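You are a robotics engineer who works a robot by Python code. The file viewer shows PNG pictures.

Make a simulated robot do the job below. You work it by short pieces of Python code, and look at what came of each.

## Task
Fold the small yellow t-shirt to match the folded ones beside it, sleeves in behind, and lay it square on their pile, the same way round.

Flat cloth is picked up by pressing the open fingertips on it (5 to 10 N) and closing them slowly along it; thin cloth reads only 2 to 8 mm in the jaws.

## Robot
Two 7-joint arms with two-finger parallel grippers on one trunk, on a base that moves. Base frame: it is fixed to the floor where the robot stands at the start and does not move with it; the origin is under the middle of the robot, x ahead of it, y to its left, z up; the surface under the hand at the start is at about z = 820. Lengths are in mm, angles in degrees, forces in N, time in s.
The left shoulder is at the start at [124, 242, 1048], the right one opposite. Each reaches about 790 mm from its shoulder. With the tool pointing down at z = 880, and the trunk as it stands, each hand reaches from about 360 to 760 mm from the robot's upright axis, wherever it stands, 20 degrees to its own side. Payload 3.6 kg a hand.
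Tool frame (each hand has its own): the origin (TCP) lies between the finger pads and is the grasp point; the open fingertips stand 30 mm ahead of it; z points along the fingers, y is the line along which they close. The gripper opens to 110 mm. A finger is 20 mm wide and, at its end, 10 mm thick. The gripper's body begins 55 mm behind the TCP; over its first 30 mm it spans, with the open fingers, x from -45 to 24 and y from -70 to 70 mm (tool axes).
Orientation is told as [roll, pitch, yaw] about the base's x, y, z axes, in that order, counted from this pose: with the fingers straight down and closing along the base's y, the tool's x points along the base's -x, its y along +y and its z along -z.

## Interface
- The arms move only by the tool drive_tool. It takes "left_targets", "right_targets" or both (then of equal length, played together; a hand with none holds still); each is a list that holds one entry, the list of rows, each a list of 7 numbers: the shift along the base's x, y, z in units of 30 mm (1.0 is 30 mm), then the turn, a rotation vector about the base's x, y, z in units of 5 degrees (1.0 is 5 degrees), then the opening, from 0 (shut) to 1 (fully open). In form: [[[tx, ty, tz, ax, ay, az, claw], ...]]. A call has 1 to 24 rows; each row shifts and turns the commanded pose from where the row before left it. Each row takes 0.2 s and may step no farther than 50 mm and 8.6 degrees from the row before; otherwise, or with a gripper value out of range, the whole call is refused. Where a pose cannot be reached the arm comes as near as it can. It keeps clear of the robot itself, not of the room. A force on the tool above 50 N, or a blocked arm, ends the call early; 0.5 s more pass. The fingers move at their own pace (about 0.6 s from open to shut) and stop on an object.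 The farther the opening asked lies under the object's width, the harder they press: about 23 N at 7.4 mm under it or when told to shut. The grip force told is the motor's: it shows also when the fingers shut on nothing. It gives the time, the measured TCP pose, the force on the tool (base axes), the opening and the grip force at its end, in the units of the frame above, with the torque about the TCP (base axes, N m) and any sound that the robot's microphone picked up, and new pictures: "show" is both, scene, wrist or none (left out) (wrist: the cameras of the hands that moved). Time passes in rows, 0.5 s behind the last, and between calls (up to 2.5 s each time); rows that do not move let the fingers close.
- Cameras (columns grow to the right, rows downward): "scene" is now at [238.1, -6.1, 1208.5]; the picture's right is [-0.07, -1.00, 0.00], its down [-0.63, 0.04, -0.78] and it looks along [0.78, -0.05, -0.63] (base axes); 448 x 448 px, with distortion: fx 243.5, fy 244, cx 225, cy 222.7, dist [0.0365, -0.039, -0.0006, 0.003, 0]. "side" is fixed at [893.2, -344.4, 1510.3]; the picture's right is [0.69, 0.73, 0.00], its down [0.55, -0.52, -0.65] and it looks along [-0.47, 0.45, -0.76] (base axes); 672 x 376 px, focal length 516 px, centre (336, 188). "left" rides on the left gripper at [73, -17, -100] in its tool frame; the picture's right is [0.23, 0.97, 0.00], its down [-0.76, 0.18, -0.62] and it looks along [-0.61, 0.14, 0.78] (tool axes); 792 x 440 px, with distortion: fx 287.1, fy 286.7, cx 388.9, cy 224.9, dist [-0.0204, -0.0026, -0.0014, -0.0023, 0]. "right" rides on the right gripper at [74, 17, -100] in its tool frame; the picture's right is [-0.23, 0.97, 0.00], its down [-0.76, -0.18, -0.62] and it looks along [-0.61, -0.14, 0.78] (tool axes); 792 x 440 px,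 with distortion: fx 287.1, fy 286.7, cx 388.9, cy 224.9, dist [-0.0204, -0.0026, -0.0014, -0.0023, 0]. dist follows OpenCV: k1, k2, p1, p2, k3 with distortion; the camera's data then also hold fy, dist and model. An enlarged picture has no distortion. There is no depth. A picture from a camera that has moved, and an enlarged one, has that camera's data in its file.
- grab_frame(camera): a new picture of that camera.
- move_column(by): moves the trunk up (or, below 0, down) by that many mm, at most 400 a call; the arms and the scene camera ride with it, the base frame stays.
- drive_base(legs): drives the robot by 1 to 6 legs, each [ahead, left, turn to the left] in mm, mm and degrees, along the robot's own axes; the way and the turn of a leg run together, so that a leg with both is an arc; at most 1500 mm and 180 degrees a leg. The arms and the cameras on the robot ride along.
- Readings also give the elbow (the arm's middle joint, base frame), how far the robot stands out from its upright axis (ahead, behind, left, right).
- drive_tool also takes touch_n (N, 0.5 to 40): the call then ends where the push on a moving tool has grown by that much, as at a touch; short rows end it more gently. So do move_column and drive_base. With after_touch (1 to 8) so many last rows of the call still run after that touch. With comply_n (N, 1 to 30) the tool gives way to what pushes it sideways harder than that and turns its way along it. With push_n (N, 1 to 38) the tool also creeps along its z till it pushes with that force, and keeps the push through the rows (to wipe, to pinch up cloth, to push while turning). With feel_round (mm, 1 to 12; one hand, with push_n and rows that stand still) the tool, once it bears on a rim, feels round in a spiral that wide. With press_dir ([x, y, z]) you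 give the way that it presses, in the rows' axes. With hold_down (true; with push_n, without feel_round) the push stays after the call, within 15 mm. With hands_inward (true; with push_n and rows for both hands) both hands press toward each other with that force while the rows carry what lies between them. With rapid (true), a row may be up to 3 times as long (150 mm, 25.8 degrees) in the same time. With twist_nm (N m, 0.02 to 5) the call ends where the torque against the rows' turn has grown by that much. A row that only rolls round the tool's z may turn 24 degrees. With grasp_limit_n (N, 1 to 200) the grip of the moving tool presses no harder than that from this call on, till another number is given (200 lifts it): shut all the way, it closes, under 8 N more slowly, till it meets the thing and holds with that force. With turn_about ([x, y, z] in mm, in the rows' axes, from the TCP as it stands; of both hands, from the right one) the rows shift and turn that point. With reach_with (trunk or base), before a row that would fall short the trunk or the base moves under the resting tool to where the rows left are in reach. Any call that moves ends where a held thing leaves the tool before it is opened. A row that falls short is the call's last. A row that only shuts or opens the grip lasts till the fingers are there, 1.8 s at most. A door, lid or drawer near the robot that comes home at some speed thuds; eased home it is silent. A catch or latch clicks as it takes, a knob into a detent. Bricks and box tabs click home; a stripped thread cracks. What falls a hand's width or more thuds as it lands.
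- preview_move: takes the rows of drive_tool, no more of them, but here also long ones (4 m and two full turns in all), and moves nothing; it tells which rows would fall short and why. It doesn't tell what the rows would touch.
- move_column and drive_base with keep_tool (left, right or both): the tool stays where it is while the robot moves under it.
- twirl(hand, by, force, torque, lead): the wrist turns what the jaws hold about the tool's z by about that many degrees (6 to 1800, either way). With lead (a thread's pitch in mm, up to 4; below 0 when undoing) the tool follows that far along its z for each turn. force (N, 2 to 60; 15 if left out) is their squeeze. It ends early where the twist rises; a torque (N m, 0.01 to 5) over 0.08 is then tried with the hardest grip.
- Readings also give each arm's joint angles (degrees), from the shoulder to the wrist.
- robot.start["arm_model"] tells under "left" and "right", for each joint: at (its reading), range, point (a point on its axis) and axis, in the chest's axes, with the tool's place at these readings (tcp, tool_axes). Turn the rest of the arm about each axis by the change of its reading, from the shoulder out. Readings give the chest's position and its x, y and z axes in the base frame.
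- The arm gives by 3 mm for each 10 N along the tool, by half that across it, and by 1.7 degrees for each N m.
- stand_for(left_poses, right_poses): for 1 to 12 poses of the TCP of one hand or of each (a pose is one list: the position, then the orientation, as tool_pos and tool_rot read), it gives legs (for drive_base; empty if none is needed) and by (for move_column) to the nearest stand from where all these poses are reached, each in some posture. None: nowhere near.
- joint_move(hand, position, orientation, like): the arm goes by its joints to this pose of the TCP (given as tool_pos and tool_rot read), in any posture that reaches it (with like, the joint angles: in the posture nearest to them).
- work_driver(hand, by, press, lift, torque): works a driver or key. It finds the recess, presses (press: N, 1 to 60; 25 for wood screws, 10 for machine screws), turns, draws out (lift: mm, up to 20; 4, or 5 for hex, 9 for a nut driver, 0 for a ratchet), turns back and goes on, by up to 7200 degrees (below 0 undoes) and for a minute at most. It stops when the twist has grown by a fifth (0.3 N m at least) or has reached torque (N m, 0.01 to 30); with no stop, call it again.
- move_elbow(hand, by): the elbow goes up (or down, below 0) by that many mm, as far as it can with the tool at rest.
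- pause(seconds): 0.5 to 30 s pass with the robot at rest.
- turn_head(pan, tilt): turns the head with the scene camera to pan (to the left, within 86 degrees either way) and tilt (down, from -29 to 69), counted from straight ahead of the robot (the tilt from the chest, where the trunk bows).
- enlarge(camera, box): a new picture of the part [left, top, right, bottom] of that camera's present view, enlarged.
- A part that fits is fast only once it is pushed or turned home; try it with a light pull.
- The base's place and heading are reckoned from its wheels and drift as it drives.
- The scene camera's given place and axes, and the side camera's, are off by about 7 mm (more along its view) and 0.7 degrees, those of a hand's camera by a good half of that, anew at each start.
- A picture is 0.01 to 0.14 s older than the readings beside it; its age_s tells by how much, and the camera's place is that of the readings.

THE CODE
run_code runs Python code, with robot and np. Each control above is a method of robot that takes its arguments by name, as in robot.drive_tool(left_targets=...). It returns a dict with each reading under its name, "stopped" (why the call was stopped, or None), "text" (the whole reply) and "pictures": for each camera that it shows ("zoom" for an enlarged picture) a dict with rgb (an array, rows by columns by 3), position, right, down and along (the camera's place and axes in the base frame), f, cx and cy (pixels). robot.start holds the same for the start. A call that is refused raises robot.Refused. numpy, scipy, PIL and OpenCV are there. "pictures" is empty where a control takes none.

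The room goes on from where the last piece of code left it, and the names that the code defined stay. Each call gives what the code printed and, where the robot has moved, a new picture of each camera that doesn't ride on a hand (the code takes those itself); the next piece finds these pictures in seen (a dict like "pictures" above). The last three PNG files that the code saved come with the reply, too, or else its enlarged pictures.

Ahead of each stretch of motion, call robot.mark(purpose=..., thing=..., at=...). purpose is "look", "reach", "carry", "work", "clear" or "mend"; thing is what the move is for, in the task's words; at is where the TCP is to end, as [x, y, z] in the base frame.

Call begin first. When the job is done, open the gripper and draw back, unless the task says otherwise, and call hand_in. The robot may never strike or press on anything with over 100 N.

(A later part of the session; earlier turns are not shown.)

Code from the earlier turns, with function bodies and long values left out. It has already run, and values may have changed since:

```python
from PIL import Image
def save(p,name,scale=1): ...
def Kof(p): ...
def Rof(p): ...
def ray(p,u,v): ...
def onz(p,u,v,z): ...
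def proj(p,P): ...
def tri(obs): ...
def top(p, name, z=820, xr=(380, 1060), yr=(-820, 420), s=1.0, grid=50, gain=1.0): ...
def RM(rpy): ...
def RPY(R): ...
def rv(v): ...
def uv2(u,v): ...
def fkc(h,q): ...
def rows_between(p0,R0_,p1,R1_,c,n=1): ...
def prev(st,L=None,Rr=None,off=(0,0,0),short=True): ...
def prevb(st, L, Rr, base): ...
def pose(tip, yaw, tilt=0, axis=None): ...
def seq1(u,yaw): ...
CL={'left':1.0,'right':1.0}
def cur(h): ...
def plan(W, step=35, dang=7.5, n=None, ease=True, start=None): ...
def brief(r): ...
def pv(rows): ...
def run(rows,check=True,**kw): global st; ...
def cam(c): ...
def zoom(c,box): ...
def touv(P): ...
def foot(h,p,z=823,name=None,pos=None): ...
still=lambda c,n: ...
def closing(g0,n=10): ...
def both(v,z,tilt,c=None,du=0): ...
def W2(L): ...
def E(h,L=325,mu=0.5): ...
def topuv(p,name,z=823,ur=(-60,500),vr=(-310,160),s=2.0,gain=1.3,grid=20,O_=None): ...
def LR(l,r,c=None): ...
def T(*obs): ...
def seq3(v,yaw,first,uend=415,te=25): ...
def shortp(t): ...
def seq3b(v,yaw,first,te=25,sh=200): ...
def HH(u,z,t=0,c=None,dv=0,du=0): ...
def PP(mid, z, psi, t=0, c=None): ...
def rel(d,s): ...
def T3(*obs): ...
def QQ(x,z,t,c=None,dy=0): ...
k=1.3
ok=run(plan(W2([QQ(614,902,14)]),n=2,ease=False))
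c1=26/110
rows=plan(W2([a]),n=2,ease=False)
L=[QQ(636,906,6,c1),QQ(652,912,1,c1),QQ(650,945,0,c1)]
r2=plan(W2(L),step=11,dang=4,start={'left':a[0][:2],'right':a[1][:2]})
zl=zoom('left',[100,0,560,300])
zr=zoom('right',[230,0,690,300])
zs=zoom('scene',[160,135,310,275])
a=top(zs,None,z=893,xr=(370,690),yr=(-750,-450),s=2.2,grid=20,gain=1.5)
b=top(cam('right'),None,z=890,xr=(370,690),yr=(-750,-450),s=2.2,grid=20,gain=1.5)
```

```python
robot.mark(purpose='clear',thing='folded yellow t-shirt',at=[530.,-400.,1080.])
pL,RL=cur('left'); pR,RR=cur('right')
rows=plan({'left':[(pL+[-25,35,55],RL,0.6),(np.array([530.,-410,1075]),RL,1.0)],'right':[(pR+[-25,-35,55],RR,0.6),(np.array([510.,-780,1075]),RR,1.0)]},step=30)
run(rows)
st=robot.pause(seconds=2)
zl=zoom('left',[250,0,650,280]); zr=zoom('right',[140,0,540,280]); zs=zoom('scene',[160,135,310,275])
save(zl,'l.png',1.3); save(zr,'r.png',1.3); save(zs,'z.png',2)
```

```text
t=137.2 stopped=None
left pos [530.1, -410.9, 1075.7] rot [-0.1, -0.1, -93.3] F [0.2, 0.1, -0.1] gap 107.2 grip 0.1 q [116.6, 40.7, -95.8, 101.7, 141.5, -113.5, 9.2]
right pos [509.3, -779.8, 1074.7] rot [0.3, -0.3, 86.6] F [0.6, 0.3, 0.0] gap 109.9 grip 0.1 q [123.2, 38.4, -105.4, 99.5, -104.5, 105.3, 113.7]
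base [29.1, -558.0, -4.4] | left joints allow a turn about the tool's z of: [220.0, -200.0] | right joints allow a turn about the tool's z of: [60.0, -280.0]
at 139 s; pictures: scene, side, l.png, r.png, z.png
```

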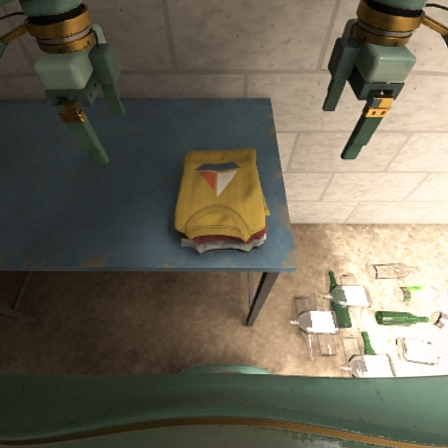

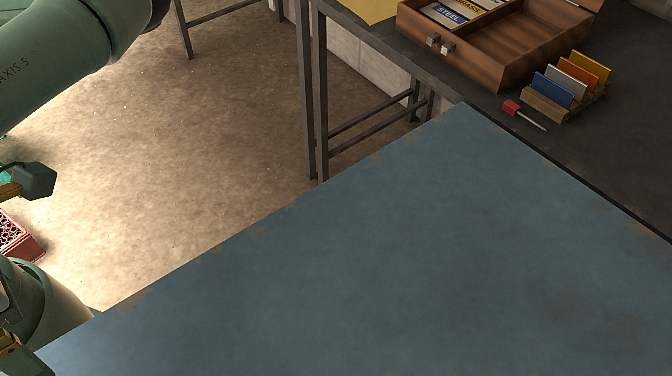

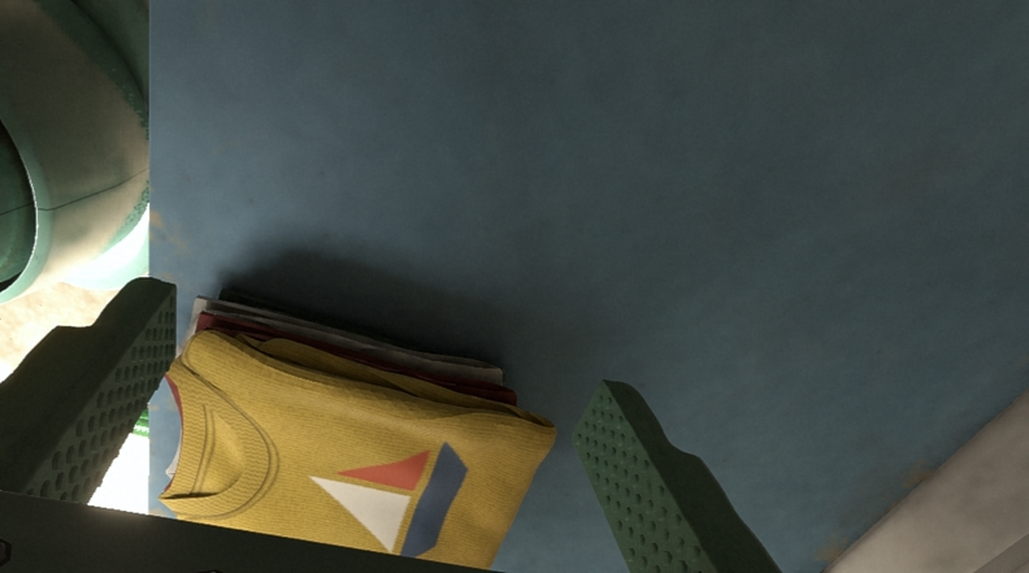

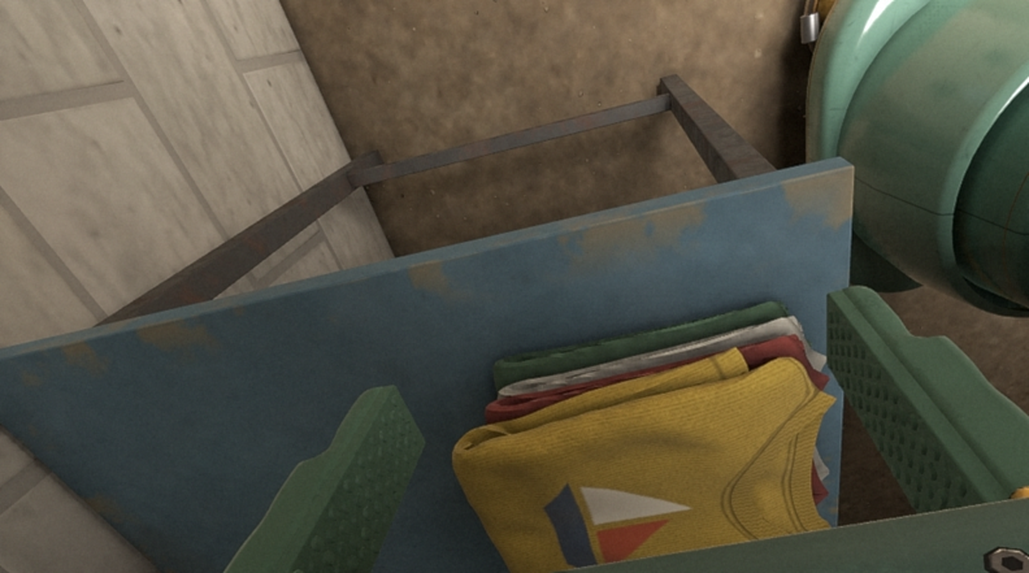

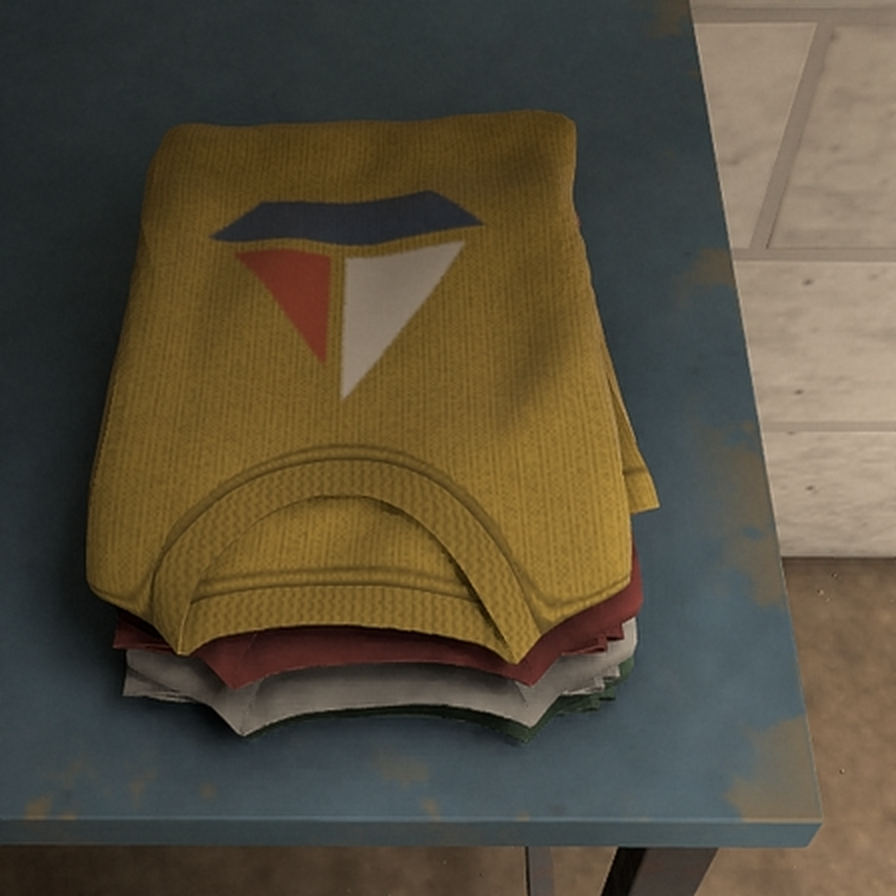

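Request:
hand_in()

```text
Handed in.
```

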